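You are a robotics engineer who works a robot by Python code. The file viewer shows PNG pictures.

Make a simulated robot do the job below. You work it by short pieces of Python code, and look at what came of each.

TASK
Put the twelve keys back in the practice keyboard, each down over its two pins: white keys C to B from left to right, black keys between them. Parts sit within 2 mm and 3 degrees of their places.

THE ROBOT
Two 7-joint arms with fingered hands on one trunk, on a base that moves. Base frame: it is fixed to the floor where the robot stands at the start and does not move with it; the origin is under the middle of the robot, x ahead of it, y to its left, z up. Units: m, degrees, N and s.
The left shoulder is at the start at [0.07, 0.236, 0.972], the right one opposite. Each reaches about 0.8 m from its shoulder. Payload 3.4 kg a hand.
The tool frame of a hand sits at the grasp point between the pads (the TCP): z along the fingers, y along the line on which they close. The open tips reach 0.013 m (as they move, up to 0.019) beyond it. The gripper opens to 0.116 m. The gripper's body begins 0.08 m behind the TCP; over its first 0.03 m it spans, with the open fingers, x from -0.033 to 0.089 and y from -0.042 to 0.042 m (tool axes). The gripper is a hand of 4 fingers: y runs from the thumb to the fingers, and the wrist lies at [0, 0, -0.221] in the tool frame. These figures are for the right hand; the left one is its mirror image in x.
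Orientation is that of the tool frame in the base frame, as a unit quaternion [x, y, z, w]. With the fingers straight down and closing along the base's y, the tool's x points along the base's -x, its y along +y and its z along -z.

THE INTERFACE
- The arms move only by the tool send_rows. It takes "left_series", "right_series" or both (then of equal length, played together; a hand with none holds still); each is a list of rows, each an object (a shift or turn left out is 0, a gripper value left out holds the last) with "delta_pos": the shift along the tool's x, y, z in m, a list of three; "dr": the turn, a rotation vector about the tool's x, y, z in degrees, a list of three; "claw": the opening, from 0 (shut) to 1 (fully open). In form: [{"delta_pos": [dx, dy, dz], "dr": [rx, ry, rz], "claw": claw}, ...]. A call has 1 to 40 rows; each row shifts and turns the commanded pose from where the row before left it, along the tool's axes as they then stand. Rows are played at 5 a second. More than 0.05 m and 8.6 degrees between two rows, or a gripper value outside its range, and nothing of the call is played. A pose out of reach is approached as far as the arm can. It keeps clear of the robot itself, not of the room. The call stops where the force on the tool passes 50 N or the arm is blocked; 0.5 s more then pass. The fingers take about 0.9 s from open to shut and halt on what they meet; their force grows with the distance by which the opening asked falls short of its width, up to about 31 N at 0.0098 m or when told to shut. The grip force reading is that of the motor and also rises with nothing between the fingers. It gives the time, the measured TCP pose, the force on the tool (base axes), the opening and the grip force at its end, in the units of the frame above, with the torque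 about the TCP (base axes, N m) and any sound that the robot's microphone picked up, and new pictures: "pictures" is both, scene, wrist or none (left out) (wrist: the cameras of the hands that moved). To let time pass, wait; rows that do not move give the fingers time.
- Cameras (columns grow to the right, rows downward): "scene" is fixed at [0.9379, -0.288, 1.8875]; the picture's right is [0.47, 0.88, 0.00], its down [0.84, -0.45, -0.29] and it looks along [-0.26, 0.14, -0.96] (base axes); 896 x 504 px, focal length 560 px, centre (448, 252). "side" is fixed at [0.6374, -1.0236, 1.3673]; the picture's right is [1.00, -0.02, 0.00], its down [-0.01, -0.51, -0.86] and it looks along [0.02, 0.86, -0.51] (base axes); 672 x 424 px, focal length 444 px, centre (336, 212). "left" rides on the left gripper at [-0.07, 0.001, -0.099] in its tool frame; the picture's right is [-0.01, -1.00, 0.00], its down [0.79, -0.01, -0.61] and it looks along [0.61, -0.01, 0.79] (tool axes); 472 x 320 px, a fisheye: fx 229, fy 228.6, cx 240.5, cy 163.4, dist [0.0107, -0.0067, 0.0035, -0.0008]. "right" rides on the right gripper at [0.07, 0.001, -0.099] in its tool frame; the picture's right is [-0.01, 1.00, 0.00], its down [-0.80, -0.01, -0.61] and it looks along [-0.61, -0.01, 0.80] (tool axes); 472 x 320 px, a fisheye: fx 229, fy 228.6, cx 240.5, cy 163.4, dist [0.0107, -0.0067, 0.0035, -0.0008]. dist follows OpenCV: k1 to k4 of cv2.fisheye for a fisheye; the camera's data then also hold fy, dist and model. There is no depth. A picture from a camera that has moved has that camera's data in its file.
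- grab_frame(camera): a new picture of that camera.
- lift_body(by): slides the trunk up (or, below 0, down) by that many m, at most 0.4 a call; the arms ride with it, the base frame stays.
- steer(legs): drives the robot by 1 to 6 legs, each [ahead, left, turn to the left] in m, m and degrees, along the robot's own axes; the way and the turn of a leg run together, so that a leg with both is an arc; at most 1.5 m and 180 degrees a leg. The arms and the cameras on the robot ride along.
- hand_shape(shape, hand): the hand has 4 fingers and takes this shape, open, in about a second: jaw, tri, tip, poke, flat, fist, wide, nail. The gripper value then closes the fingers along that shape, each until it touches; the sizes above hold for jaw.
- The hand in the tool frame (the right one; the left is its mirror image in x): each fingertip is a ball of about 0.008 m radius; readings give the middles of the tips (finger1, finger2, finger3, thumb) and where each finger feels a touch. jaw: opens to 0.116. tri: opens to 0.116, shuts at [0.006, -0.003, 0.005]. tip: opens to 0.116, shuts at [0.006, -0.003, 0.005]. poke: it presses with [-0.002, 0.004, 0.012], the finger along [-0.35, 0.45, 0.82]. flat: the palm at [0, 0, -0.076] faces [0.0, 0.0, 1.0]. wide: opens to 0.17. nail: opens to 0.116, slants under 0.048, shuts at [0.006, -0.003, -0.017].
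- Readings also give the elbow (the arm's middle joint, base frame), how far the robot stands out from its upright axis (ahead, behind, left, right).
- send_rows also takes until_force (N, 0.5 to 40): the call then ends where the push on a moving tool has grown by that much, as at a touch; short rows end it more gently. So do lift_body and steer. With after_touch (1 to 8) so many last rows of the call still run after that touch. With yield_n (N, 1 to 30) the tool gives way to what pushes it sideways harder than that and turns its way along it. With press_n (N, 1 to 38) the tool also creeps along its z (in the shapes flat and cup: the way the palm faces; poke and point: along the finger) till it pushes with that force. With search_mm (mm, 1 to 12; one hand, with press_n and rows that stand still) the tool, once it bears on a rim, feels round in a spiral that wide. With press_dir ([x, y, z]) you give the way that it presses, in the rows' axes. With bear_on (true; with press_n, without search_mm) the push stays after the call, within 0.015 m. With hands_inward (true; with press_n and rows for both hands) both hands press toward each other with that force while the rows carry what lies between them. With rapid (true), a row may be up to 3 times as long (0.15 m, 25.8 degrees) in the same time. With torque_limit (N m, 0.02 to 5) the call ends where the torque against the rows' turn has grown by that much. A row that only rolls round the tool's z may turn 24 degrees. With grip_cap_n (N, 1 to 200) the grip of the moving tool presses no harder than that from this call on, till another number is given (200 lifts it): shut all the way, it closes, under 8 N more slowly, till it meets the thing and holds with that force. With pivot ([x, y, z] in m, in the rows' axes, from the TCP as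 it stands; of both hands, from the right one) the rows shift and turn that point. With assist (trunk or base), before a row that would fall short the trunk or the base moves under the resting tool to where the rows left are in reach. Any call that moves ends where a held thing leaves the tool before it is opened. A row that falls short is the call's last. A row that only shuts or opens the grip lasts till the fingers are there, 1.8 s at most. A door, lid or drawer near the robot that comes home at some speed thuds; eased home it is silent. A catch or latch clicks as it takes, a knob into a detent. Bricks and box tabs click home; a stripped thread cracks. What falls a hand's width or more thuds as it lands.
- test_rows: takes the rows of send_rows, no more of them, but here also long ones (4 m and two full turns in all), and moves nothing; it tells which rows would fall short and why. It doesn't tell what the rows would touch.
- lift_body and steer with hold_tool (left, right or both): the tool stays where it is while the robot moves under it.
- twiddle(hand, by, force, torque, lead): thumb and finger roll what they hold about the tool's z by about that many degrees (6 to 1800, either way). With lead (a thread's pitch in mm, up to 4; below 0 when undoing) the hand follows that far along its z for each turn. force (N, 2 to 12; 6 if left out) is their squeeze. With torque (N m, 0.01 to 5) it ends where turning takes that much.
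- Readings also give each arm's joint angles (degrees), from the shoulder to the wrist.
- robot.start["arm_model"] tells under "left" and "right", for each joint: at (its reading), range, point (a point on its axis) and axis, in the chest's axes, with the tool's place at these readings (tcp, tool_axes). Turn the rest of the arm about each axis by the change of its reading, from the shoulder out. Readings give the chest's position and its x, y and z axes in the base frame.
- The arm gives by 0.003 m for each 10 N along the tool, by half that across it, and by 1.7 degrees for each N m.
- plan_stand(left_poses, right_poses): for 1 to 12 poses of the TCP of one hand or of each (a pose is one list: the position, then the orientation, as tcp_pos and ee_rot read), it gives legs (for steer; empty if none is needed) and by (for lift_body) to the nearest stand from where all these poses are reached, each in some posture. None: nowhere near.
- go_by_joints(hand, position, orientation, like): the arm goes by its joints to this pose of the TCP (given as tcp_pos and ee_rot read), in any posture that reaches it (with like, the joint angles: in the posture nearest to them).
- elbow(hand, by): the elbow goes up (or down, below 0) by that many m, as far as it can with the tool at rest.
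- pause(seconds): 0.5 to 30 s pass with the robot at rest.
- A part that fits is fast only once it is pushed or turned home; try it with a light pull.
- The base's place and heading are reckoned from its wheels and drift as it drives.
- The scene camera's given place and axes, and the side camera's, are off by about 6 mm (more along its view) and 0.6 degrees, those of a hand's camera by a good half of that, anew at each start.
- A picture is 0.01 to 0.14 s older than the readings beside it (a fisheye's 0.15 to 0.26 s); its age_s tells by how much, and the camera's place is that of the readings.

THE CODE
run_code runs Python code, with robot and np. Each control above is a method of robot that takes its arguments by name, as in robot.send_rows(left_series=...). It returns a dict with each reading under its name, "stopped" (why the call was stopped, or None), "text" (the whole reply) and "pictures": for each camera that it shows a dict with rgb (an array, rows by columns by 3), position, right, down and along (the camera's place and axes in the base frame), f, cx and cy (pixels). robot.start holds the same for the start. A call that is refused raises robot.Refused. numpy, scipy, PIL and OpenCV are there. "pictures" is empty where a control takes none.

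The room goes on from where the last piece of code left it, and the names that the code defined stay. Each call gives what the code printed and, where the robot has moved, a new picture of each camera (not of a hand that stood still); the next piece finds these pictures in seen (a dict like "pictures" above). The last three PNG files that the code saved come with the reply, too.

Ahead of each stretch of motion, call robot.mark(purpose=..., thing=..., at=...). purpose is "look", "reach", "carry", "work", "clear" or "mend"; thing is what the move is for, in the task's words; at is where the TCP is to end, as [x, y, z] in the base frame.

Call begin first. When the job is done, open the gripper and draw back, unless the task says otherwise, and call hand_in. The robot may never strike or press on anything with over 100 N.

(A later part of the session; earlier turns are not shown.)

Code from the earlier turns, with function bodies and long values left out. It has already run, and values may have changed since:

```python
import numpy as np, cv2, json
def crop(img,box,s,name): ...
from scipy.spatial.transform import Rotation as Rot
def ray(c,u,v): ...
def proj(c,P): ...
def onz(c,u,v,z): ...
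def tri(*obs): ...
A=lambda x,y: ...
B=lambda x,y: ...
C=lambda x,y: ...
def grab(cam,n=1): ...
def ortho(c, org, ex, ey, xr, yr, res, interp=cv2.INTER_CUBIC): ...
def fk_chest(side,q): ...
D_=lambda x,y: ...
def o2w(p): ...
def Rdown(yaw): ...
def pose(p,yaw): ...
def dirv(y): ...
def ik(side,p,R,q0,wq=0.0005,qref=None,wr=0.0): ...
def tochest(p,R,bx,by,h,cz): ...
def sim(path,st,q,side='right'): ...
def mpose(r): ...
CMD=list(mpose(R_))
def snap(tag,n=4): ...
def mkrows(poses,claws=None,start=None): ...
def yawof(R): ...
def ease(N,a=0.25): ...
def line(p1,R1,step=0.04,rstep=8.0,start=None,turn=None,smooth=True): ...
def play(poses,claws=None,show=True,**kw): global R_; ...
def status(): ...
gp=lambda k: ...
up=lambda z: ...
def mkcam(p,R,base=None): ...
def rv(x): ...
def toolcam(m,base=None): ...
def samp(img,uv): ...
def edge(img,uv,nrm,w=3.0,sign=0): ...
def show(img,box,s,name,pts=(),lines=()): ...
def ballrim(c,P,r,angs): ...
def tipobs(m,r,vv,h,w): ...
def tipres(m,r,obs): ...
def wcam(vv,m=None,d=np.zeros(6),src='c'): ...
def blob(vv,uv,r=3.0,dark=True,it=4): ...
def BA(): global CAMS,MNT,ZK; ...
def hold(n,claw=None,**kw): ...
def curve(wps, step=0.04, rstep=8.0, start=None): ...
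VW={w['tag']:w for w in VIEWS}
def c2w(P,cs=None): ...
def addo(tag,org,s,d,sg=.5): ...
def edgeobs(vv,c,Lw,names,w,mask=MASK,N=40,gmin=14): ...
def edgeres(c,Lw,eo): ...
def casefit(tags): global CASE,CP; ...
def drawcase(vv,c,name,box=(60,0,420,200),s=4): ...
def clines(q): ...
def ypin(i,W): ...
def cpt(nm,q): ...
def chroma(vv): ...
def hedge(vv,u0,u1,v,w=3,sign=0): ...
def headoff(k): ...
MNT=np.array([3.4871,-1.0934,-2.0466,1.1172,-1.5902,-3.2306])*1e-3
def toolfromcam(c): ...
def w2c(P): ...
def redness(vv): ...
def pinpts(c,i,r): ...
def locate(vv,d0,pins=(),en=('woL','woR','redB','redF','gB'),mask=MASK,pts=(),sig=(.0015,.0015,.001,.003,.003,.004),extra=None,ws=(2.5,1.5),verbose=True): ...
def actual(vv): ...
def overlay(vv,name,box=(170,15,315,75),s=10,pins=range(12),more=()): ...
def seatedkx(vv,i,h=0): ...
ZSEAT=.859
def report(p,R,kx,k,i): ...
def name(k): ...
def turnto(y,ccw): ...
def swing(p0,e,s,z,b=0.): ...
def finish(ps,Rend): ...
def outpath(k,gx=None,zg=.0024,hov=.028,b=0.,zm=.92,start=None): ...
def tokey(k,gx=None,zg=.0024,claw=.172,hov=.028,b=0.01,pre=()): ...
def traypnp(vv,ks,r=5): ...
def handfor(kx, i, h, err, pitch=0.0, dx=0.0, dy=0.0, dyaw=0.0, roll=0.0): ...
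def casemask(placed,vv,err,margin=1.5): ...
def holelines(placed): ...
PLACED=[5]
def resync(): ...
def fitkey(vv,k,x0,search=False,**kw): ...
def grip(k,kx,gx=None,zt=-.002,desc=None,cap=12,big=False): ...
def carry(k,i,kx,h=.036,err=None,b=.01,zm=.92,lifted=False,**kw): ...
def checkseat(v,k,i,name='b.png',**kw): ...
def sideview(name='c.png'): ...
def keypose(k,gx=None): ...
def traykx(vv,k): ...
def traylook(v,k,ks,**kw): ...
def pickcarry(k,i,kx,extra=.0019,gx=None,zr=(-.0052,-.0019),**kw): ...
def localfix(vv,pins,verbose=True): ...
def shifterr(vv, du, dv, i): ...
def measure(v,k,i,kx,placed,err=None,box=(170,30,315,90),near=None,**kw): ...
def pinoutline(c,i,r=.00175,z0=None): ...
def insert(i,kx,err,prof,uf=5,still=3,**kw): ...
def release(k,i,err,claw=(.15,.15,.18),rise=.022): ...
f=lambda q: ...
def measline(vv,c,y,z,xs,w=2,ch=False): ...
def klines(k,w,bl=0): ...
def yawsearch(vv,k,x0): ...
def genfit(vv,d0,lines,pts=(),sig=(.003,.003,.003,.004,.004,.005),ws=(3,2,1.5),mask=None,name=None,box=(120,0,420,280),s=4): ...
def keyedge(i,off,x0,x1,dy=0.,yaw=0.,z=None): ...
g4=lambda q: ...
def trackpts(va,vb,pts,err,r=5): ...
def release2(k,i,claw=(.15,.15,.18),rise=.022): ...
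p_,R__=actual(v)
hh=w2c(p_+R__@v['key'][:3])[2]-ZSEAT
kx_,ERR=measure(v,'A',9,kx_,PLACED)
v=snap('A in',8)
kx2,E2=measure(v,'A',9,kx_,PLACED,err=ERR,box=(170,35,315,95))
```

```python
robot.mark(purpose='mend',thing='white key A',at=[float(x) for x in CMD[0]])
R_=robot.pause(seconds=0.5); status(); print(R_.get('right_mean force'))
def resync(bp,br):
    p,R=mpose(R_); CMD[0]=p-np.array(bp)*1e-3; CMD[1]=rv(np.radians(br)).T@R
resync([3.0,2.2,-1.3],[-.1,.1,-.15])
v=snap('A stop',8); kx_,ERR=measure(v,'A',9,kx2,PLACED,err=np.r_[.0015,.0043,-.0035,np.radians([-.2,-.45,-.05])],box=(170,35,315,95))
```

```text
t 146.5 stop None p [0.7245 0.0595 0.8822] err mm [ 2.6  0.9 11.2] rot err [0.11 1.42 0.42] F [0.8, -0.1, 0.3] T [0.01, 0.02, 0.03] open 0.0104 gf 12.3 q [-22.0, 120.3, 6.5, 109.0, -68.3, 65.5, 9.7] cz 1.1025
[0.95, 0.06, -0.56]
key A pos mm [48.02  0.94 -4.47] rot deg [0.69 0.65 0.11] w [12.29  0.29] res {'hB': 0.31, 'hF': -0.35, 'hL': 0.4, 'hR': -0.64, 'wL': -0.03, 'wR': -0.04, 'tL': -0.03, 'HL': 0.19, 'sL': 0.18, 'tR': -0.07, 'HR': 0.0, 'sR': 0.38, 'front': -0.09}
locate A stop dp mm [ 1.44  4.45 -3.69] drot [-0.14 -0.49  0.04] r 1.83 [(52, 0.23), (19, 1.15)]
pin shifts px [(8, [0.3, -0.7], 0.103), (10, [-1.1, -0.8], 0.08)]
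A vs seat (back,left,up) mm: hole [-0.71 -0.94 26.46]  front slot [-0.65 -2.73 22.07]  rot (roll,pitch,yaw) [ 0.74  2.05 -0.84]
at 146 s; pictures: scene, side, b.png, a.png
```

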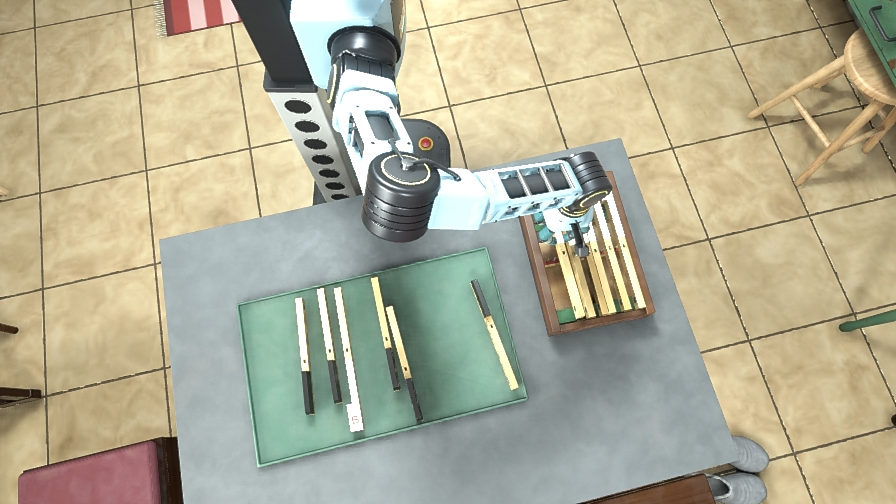

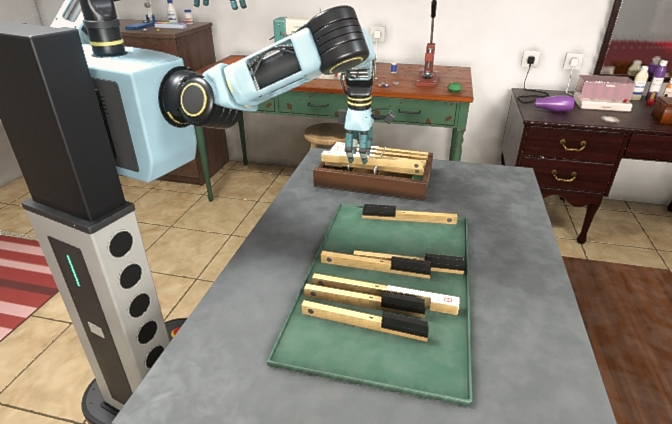

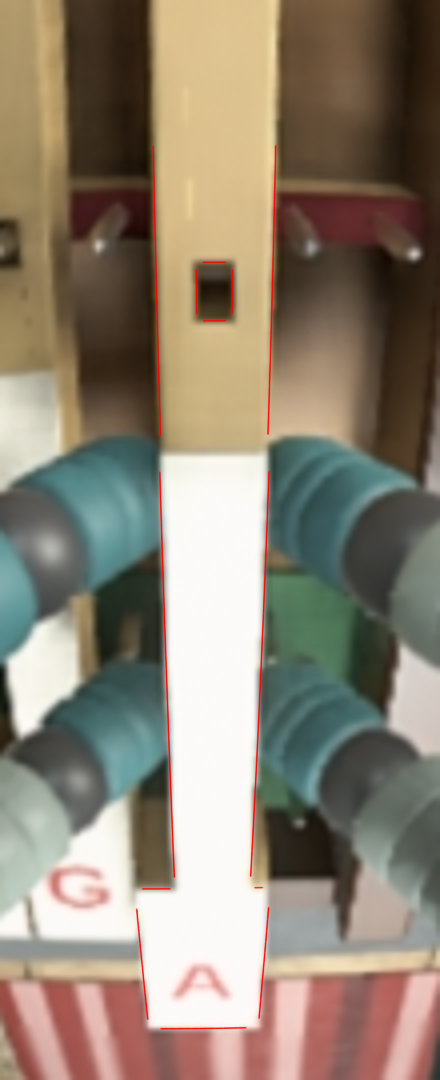

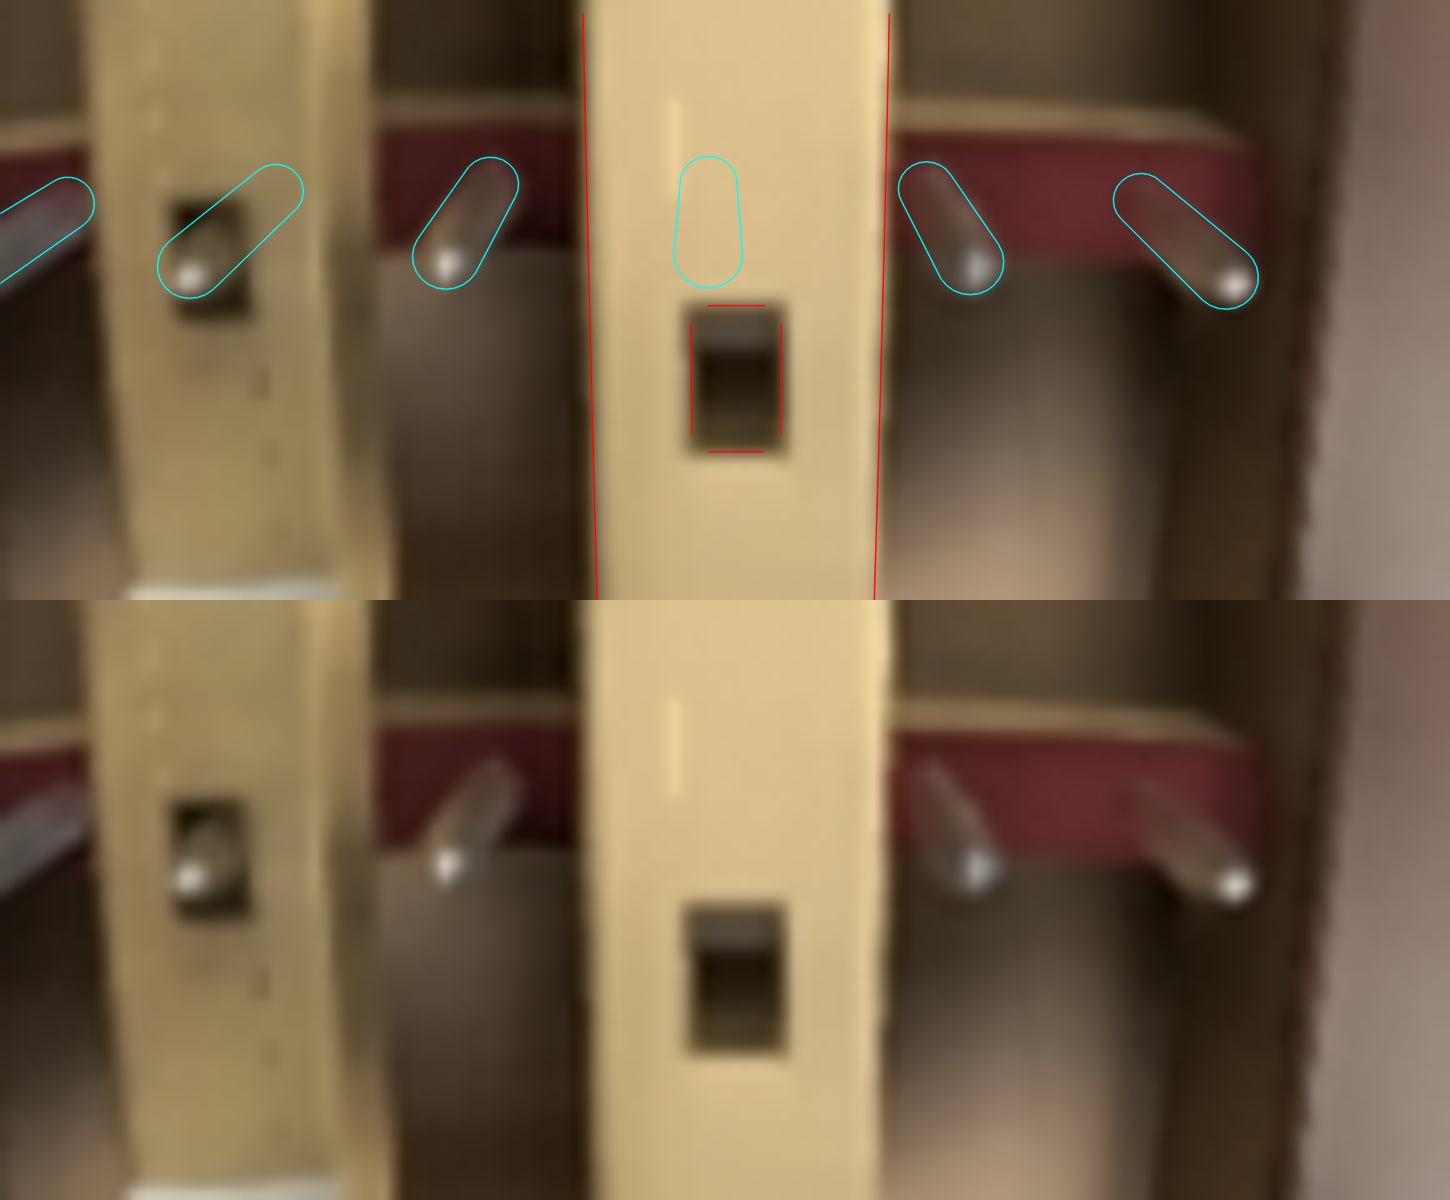

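```python
ps=[handfor(kx_,9,h,ERR,pitch=pt,dyaw=yw,dx=dx,dy=dy,roll=.7) for h,pt,yw,dx,dy in [(.028,1.8,-.8,-.0006,-.0008),(.029,1.3,-.65,-.0003,-.0003),(.029,1.,-.55,-.0001,0)]]
play(ps+[ps[-1]]*4)
v=snap('A near',8); kx_,ERR=measure(v,'A',9,kx_,PLACED,err=ERR,box=(170,35,315,95))
```

```text
t 147.9 stop None p [0.7254 0.0591 0.8864] err mm [ 2.4  0.9 -0.5] rot err [-0.29 -0.23 -0.44] F [-0.4, 0.5, -0.7] T [0.02, 0.06, -0.02] open 0.0104 gf 12.2 q [-21.6, 120.0, 6.7, 108.2, -67.4, 66.2, 9.0] cz 1.1026
key A pos mm [48.12  1.06 -4.87] rot deg [0.87 0.8  0.26] w [12.21  0.37] res {'hB': 0.26, 'hF': -0.31, 'hL': 0.1, 'hR': -0.4, 'wL': -0.08, 'wR': -0.02, 'tL': 0.01, 'HL': 0.04, 'sL': 0.13, 'tR': -0.08, 'HR': 0.07, 'sR': 0.34, 'front': -0.06}
locate A near dp mm [ 1.82  3.85 -3.23] drot [-0.11 -0.64 -0.08] r 1.6 [(52, 0.46), (19, 1.33)]
pin shifts px [(8, [0.0, -0.5], 0.098), (10, [-1.4, -0.9], 0.105)]
A vs seat (back,left,up) mm: hole [ 0.85 -0.62 29.97]  front slot [ 0.87 -1.19 27.25]  rot (roll,pitch,yaw) [ 0.96  1.28 -0.28]
at 148 s; pictures: scene, right, side, b.png, a.png
```

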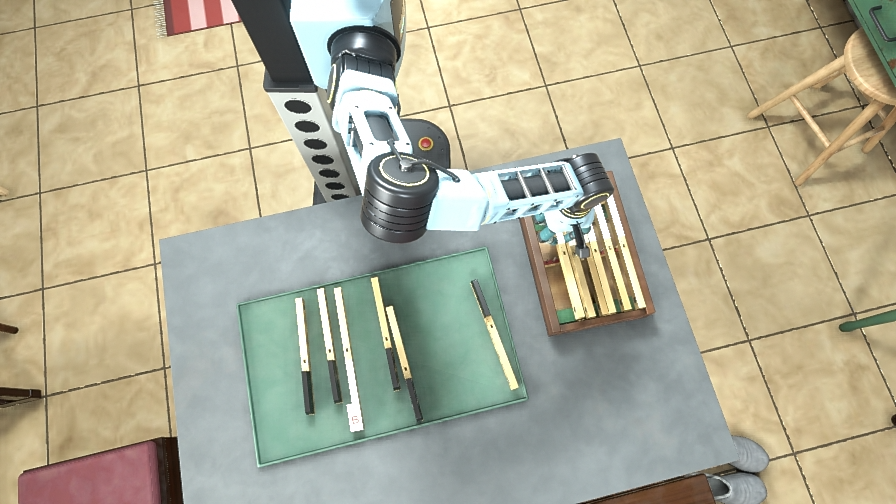

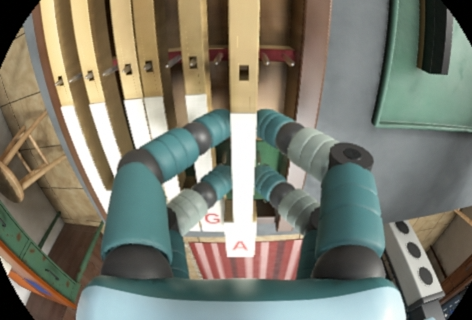

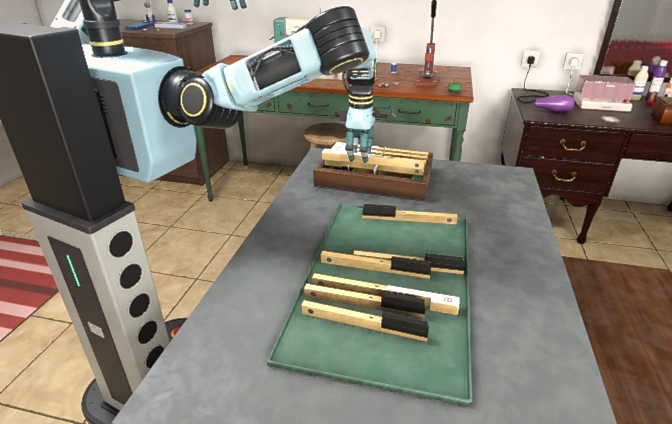

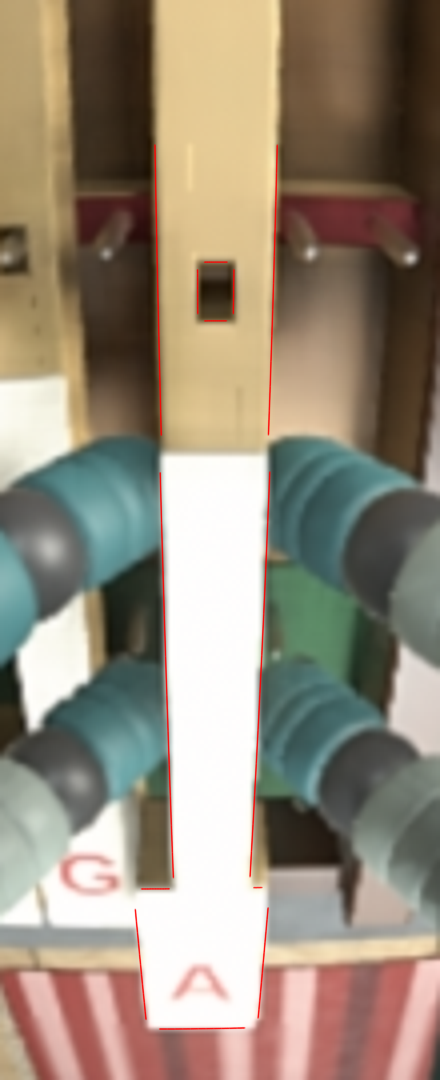

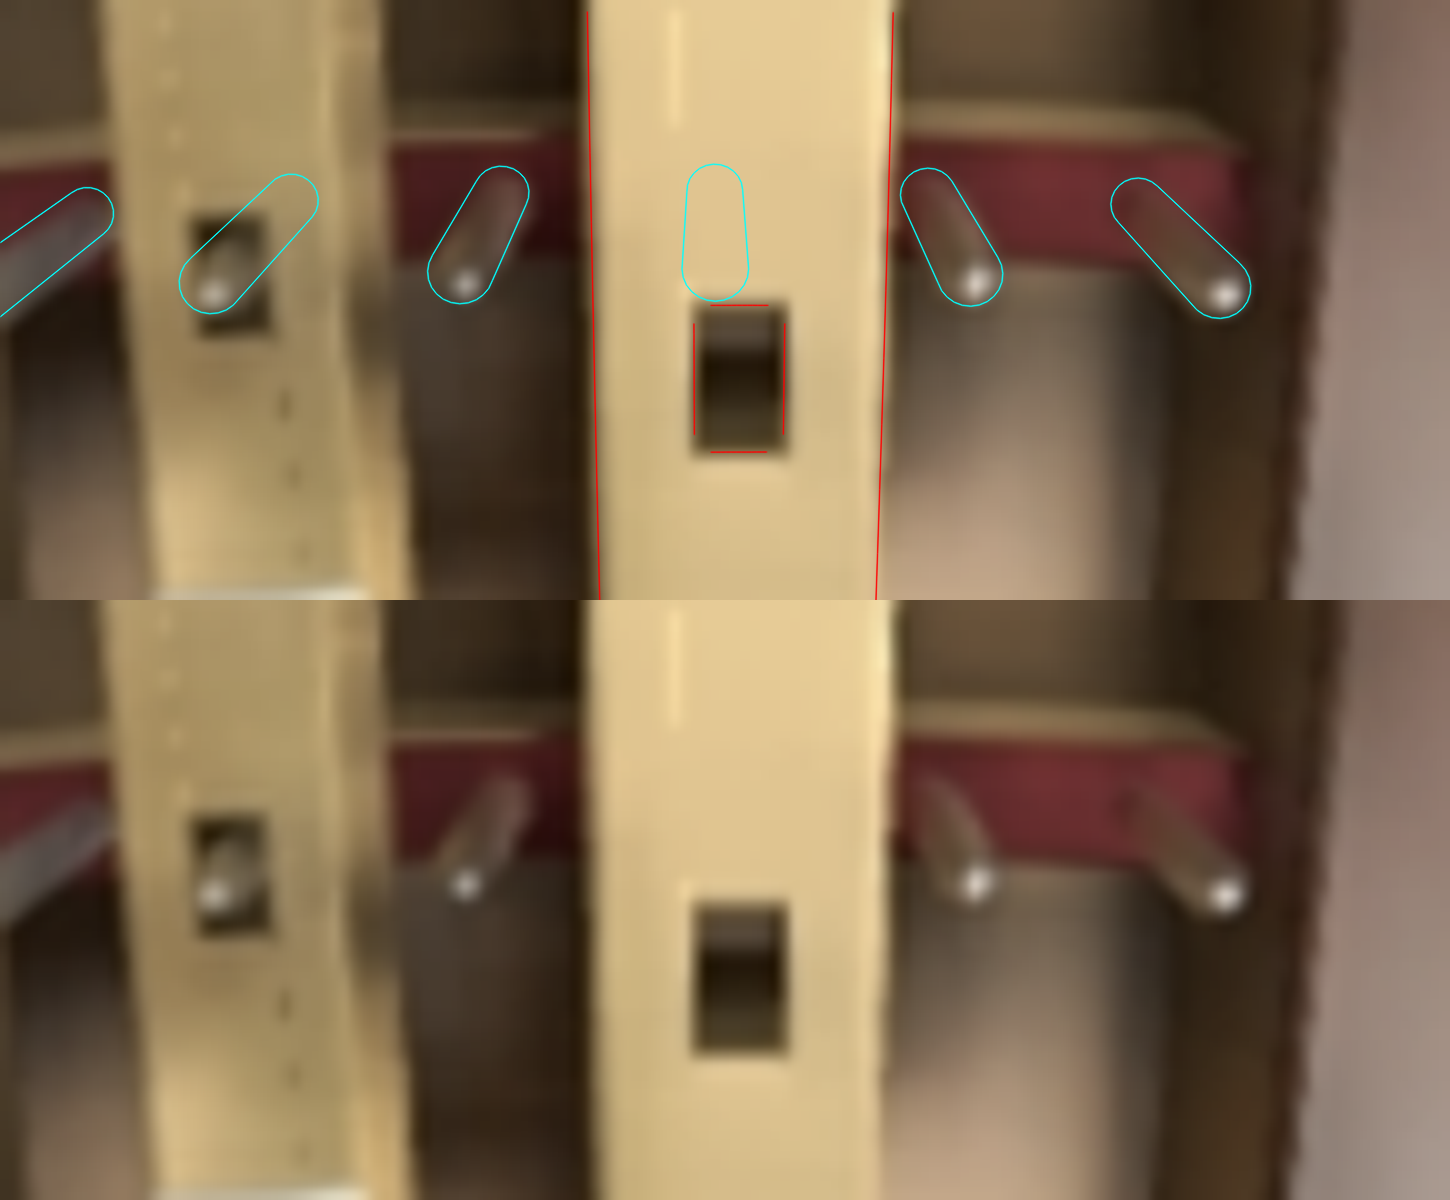

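```python
kx_[3]=0.
def through(vv,kx):
    # lateral place of the slot's underside, from the patch seen through it
    ct=toolcam(MNT); uv=proj(ct,kx[:3]+[.0021,0,0]); us=np.arange(-7,7.01,.1); I=samp(vv['f32'],np.c_[uv[0]+us,np.full(len(us),uv[1])]); return us,I
ps=[handfor(kx_,9,h,ERR,pitch=pt,dyaw=yw,dx=dx,dy=dy,roll=.1) for h,pt,yw,dx,dy in [(.0292,1.2,-.33,.0006,-.0003),(.0283,1.2,-.38,.0004,0)]]
play(ps+[ps[-1]]*4)
v=snap('A near2',8); kx_,ERR=measure(v,'A',9,kx_,PLACED,err=ERR,box=(170,35,315,95),sig=(.003,.002,.0015,.002,.012,.02))
```

```text
t 149.4 stop None p [0.7261 0.0609 0.8842] err mm [ 3.1  1.8 -1.1] rot err [-0.33 -0.31 -0.55] F [-0.1, -0.3, -1.4] T [0.02, 0.1, -0.01] open 0.0104 gf 12.4 q [-22.4, 120.2, 7.1, 108.0, -67.4, 65.9, 9.2] cz 1.1026
key A pos mm [48.13  1.06 -4.95] rot deg [0.02 0.82 0.26] w [12.22  0.33] res {'hB': 0.23, 'hF': -0.28, 'hL': 0.11, 'hR': -0.38, 'wL': -0.07, 'wR': -0.04, 'tL': 0.01, 'HL': 0.08, 'sL': 0.28, 'tR': -0.06, 'HR': 0.01, 'sR': 0.62, 'front': -0.08}
locate A near2 dp mm [ 2.15  3.76 -2.9 ] drot [-0.09 -0.76 -0.25] r 1.9 [(52, 0.25), (14, 0.38)]
pin shifts px [(8, [0.3, -0.2], 0.113), (10, [-0.5, -0.8], 0.078)]
A vs seat (back,left,up) mm: hole [ 1.07  0.26 28.78]  front slot [ 1.1  -0.19 25.93]  rot (roll,pitch,yaw) [ 0.18  1.33 -0.21]
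at 149 s; pictures: scene, side, b.png, a.png
```

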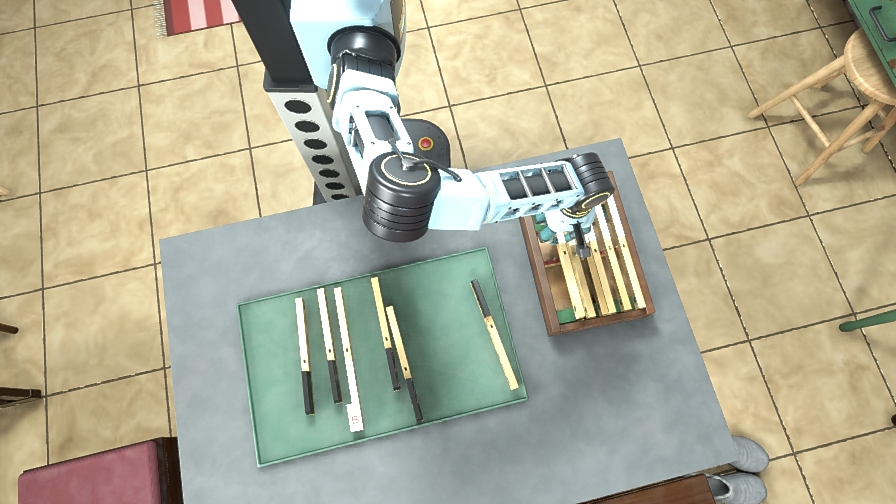

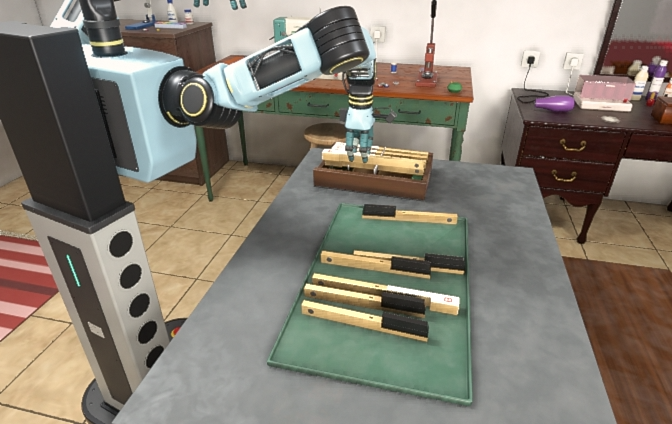

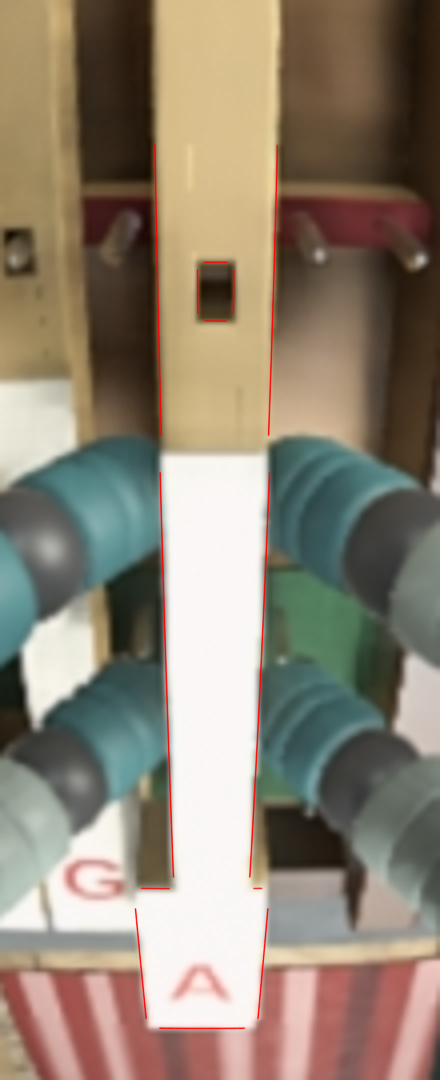

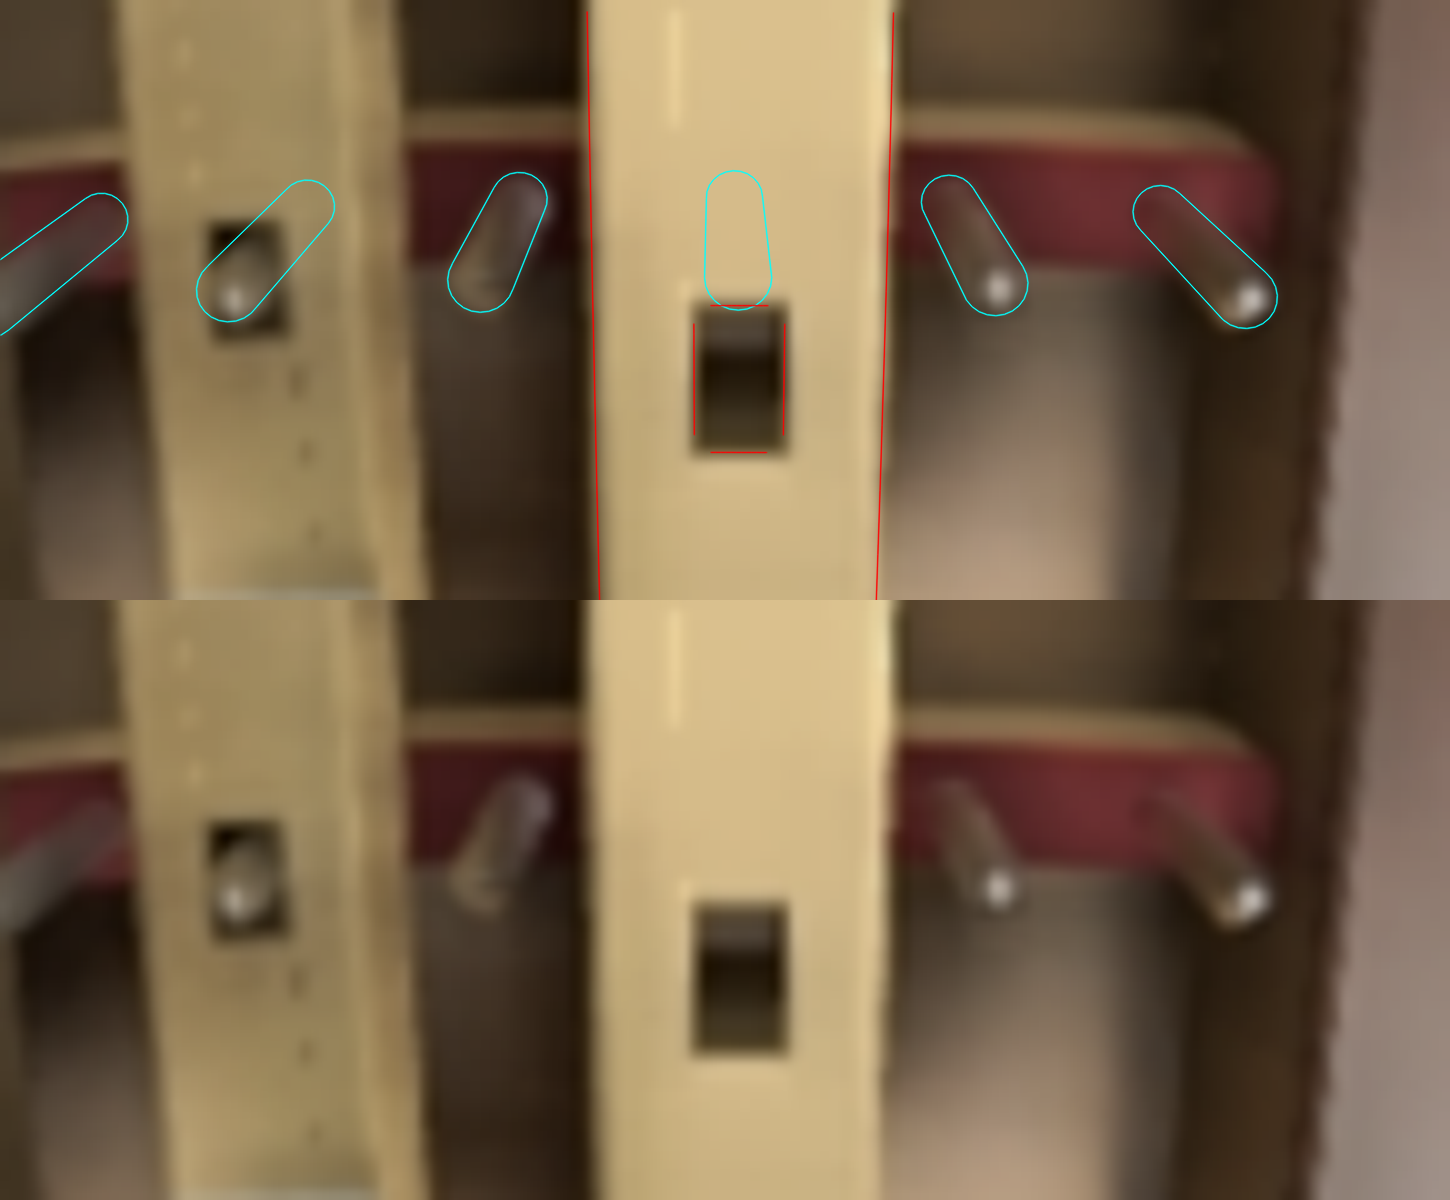

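```python
import inspect
print(CMD[0], R_['right_tcp_pos'] if 'right_tcp_pos' in R_ else [k for k in R_.keys()])
p,R=handfor(kx_,9,.0288,ERR,pitch=1.33,dyaw=-.21,dx=.00107,dy=.00026,roll=.18)
print((p-CMD[0])*1000, np.degrees(Rot.from_matrix(CMD[1].T@R).as_rotvec()))
prof=[(.0275,1.3,-.25),(.026,1.3,-.3),(.0245,1.3,-.4),(.0225,1.3,-.5),(.0205,1.5,-.45),(.018,2,-.25),(.016,2.4,0),(.0145,2.5,0)]
for h,pt,yw in prof:
    p,R=handfor(kx_,9,h,ERR,pitch=pt,dyaw=yw,dx=.0007,dy=.0002,roll=.18)
    print(h,((p-CMD[0])*1000).round(2), np.degrees(Rot.from_matrix(CMD[1].T@R).as_rotvec()).round(2))
```

```text
[0.723  0.0591 0.8853] [0.7261, 0.0609, 0.8842]
[ 0.258  -0.0399  0.009 ] [ 0.0034 -0.0009  0.0017]
0.0275 [-0.12 -0.02 -1.27] [ 0.   -0.03 -0.04]
0.026 [-0.13 -0.06 -2.77] [ 0.   -0.03 -0.09]
0.0245 [-0.16 -0.14 -4.27] [ 0.01 -0.03 -0.19]
0.0225 [-0.19 -0.22 -6.27] [ 0.01 -0.03 -0.29]
0.0205 [-0.19 -0.17 -8.43] [ 0.01  0.17 -0.24]
0.018 [ -0.17   0.   -11.36] [ 0.    0.67 -0.04]
0.016 [ -0.13   0.21 -13.69] [-0.01  1.07  0.21]
0.0145 [ -0.14   0.21 -15.28] [-0.01  1.17  0.21]
at 149 s; pictures: none, as the robot has not moved
```

```python
e,_=handfor(kx_,9,.0145,ERR,pitch=2.5,dx=.0007,dy=.0002,roll=.18)
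robot.mark(purpose='carry',thing=name('A'),at=[float(x) for x in e])
insert(9,kx_,ERR,prof,dx=.0007,dy=.0002,roll=.18,still=4)
print(R_['stopped'])
v=snap('A in',6); VW[v['tag']]=v
kx2,E2=measure(v,'A',9,kx_,PLACED,ERR)
```

```text
t 152.0 stop None p [0.7269 0.0621 0.8702] err mm [4.  2.8 0.2] rot err [-0.23 -0.08 -0.34] F [-0.3, -1.0, -0.2] T [0.04, 0.02, -0.03] open 0.0091 gf 11.9 q [-24.9, 120.8, 7.2, 108.2, -68.9, 63.4, 10.3] cz 1.1025
mean F [-0.81, -1.68, -0.09] touch [[0.019, 0.0074, 0.0038], [-0.0191, 0.0072, 0.0042], [-0.0185, -0.0054, 0.0037], [0.0191, -0.005, 0.0043]]
None
key A pos mm [48.    1.62 -3.53] rot deg [ 0.02 -0.06  0.78] w [12.3   0.31] res {'hB': -0.03, 'hF': -0.01, 'hL': 0.28, 'hR': -0.42, 'wL': -0.06, 'wR': 0.11, 'tL': 0.02, 'HL': 0.18, 'sL': -0.16, 'tR': -0.12, 'HR': -0.02, 'sR': 0.29, 'front': -0.27}
locate A in dp mm [ 2.72  4.5  -2.03] drot [-0.11 -0.6  -0.16] r 1.78 [(52, 0.44), (18, 0.54)]
pin shifts px [(8, [0.3, -0.4], 0.076), (10, [-0.4, -0.1], 0.101)]
A vs seat (back,left,up) mm: hole [ 1.13  0.64 13.81]  front slot [ 1.19  1.55 10.66]  rot (roll,pitch,yaw) [0.12 1.47 0.42]
at 152 s; pictures: scene, right, side, b.png, a.png
```

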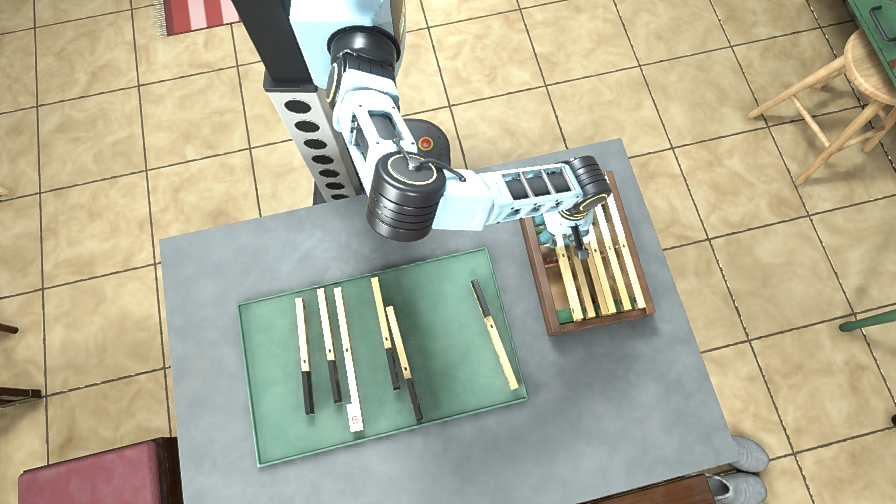

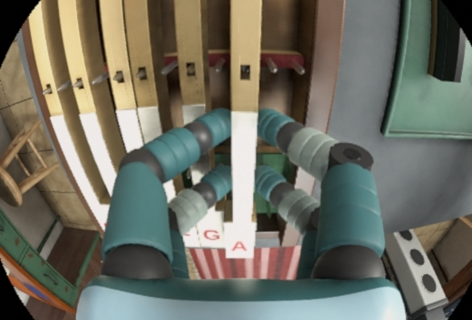

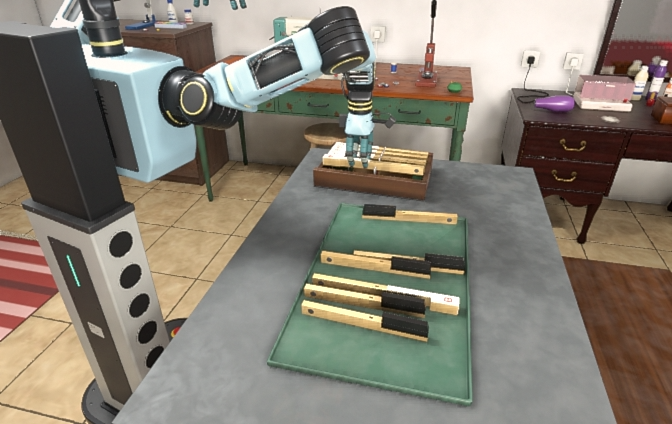

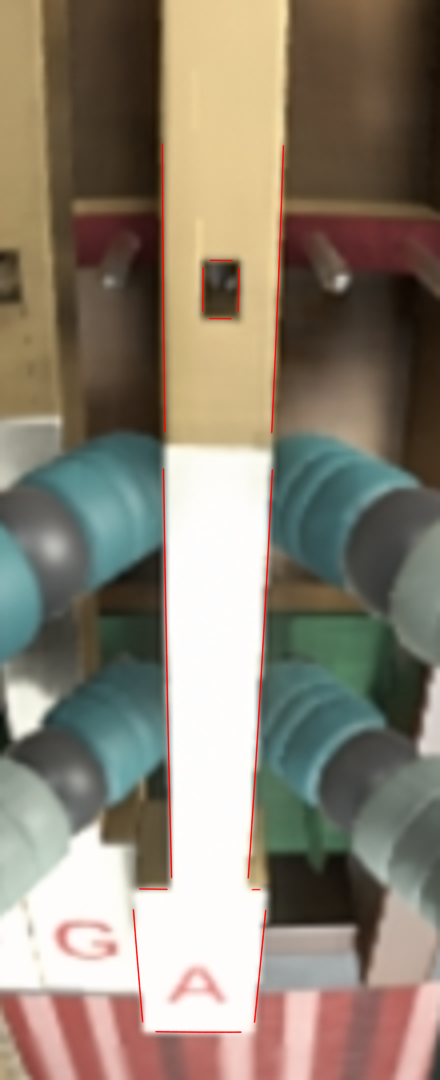

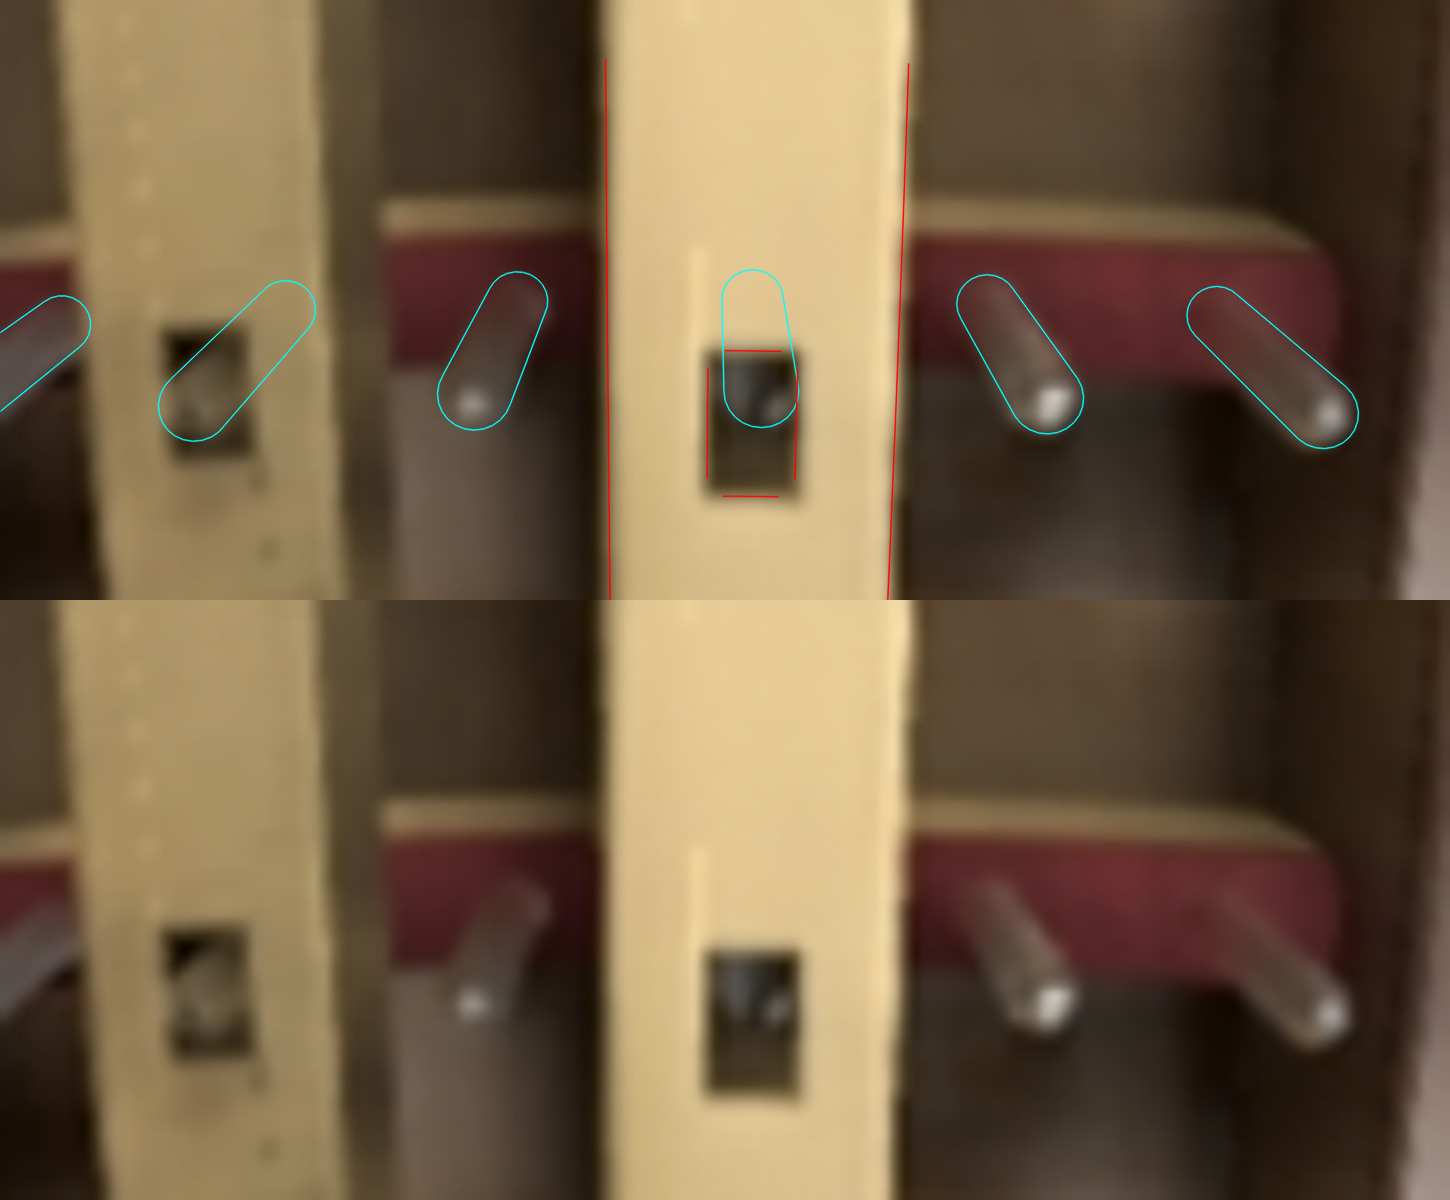

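```python
ps=[handfor(kx_,9,h,ERR,pitch=pt,dyaw=yw,dx=.0005,dy=dy,roll=.18) for h,pt,yw,dy in [(.0145,2.5,0,-.0003),(.0143,2.6,0,-.0005),(.0138,2.9,0,-.0005),(.0132,3.1,0,-.0005)]]
play(ps+[ps[-1]]*4,until_force=5); print(R_.get('right_mean force'))
v=snap('A in2',6); VW[v['tag']]=v
kx3,E3=measure(v,'A',9,kx2,PLACED,E2)
```

```text
t 153.8 stop None p [0.7269 0.0613 0.8671] err mm [ 4.4  2.6 -1.1] rot err [-0.1   0.15 -0.23] F [-0.4, -0.8, -0.4] T [0.0, 0.0, 0.02] open 0.009 gf 12.1 q [-25.2, 121.0, 7.0, 108.5, -69.4, 63.0, 10.8] cz 1.1026
[-0.54, -0.21, -0.19]
key A pos mm [47.94  1.42 -3.03] rot deg [ 0.13 -0.26  0.6 ] w [12.37  0.3 ] res {'hB': -0.05, 'hF': 0.0, 'hL': 0.78, 'hR': -0.35, 'wL': -0.06, 'wR': 0.13, 'tL': 0.07, 'HL': 0.06, 'sL': -0.07, 'tR': -0.08, 'HR': 0.0, 'sR': 0.25, 'front': -0.18}
locate A in2 dp mm [ 2.59  4.64 -2.82] drot [-0.17 -0.4  -0.09] r 1.83 [(56, 0.44), (20, 0.87)]
pin shifts px [(8, [0.0, -0.1], 0.077), (10, [-0.2, -0.1], 0.103)]
A vs seat (back,left,up) mm: hole [ 0.77  0.29 11.07]  front slot [0.83 0.66 7.44]  rot (roll,pitch,yaw) [0.11 1.69 0.17]
at 154 s; pictures: scene, side, b.png, a.png
```

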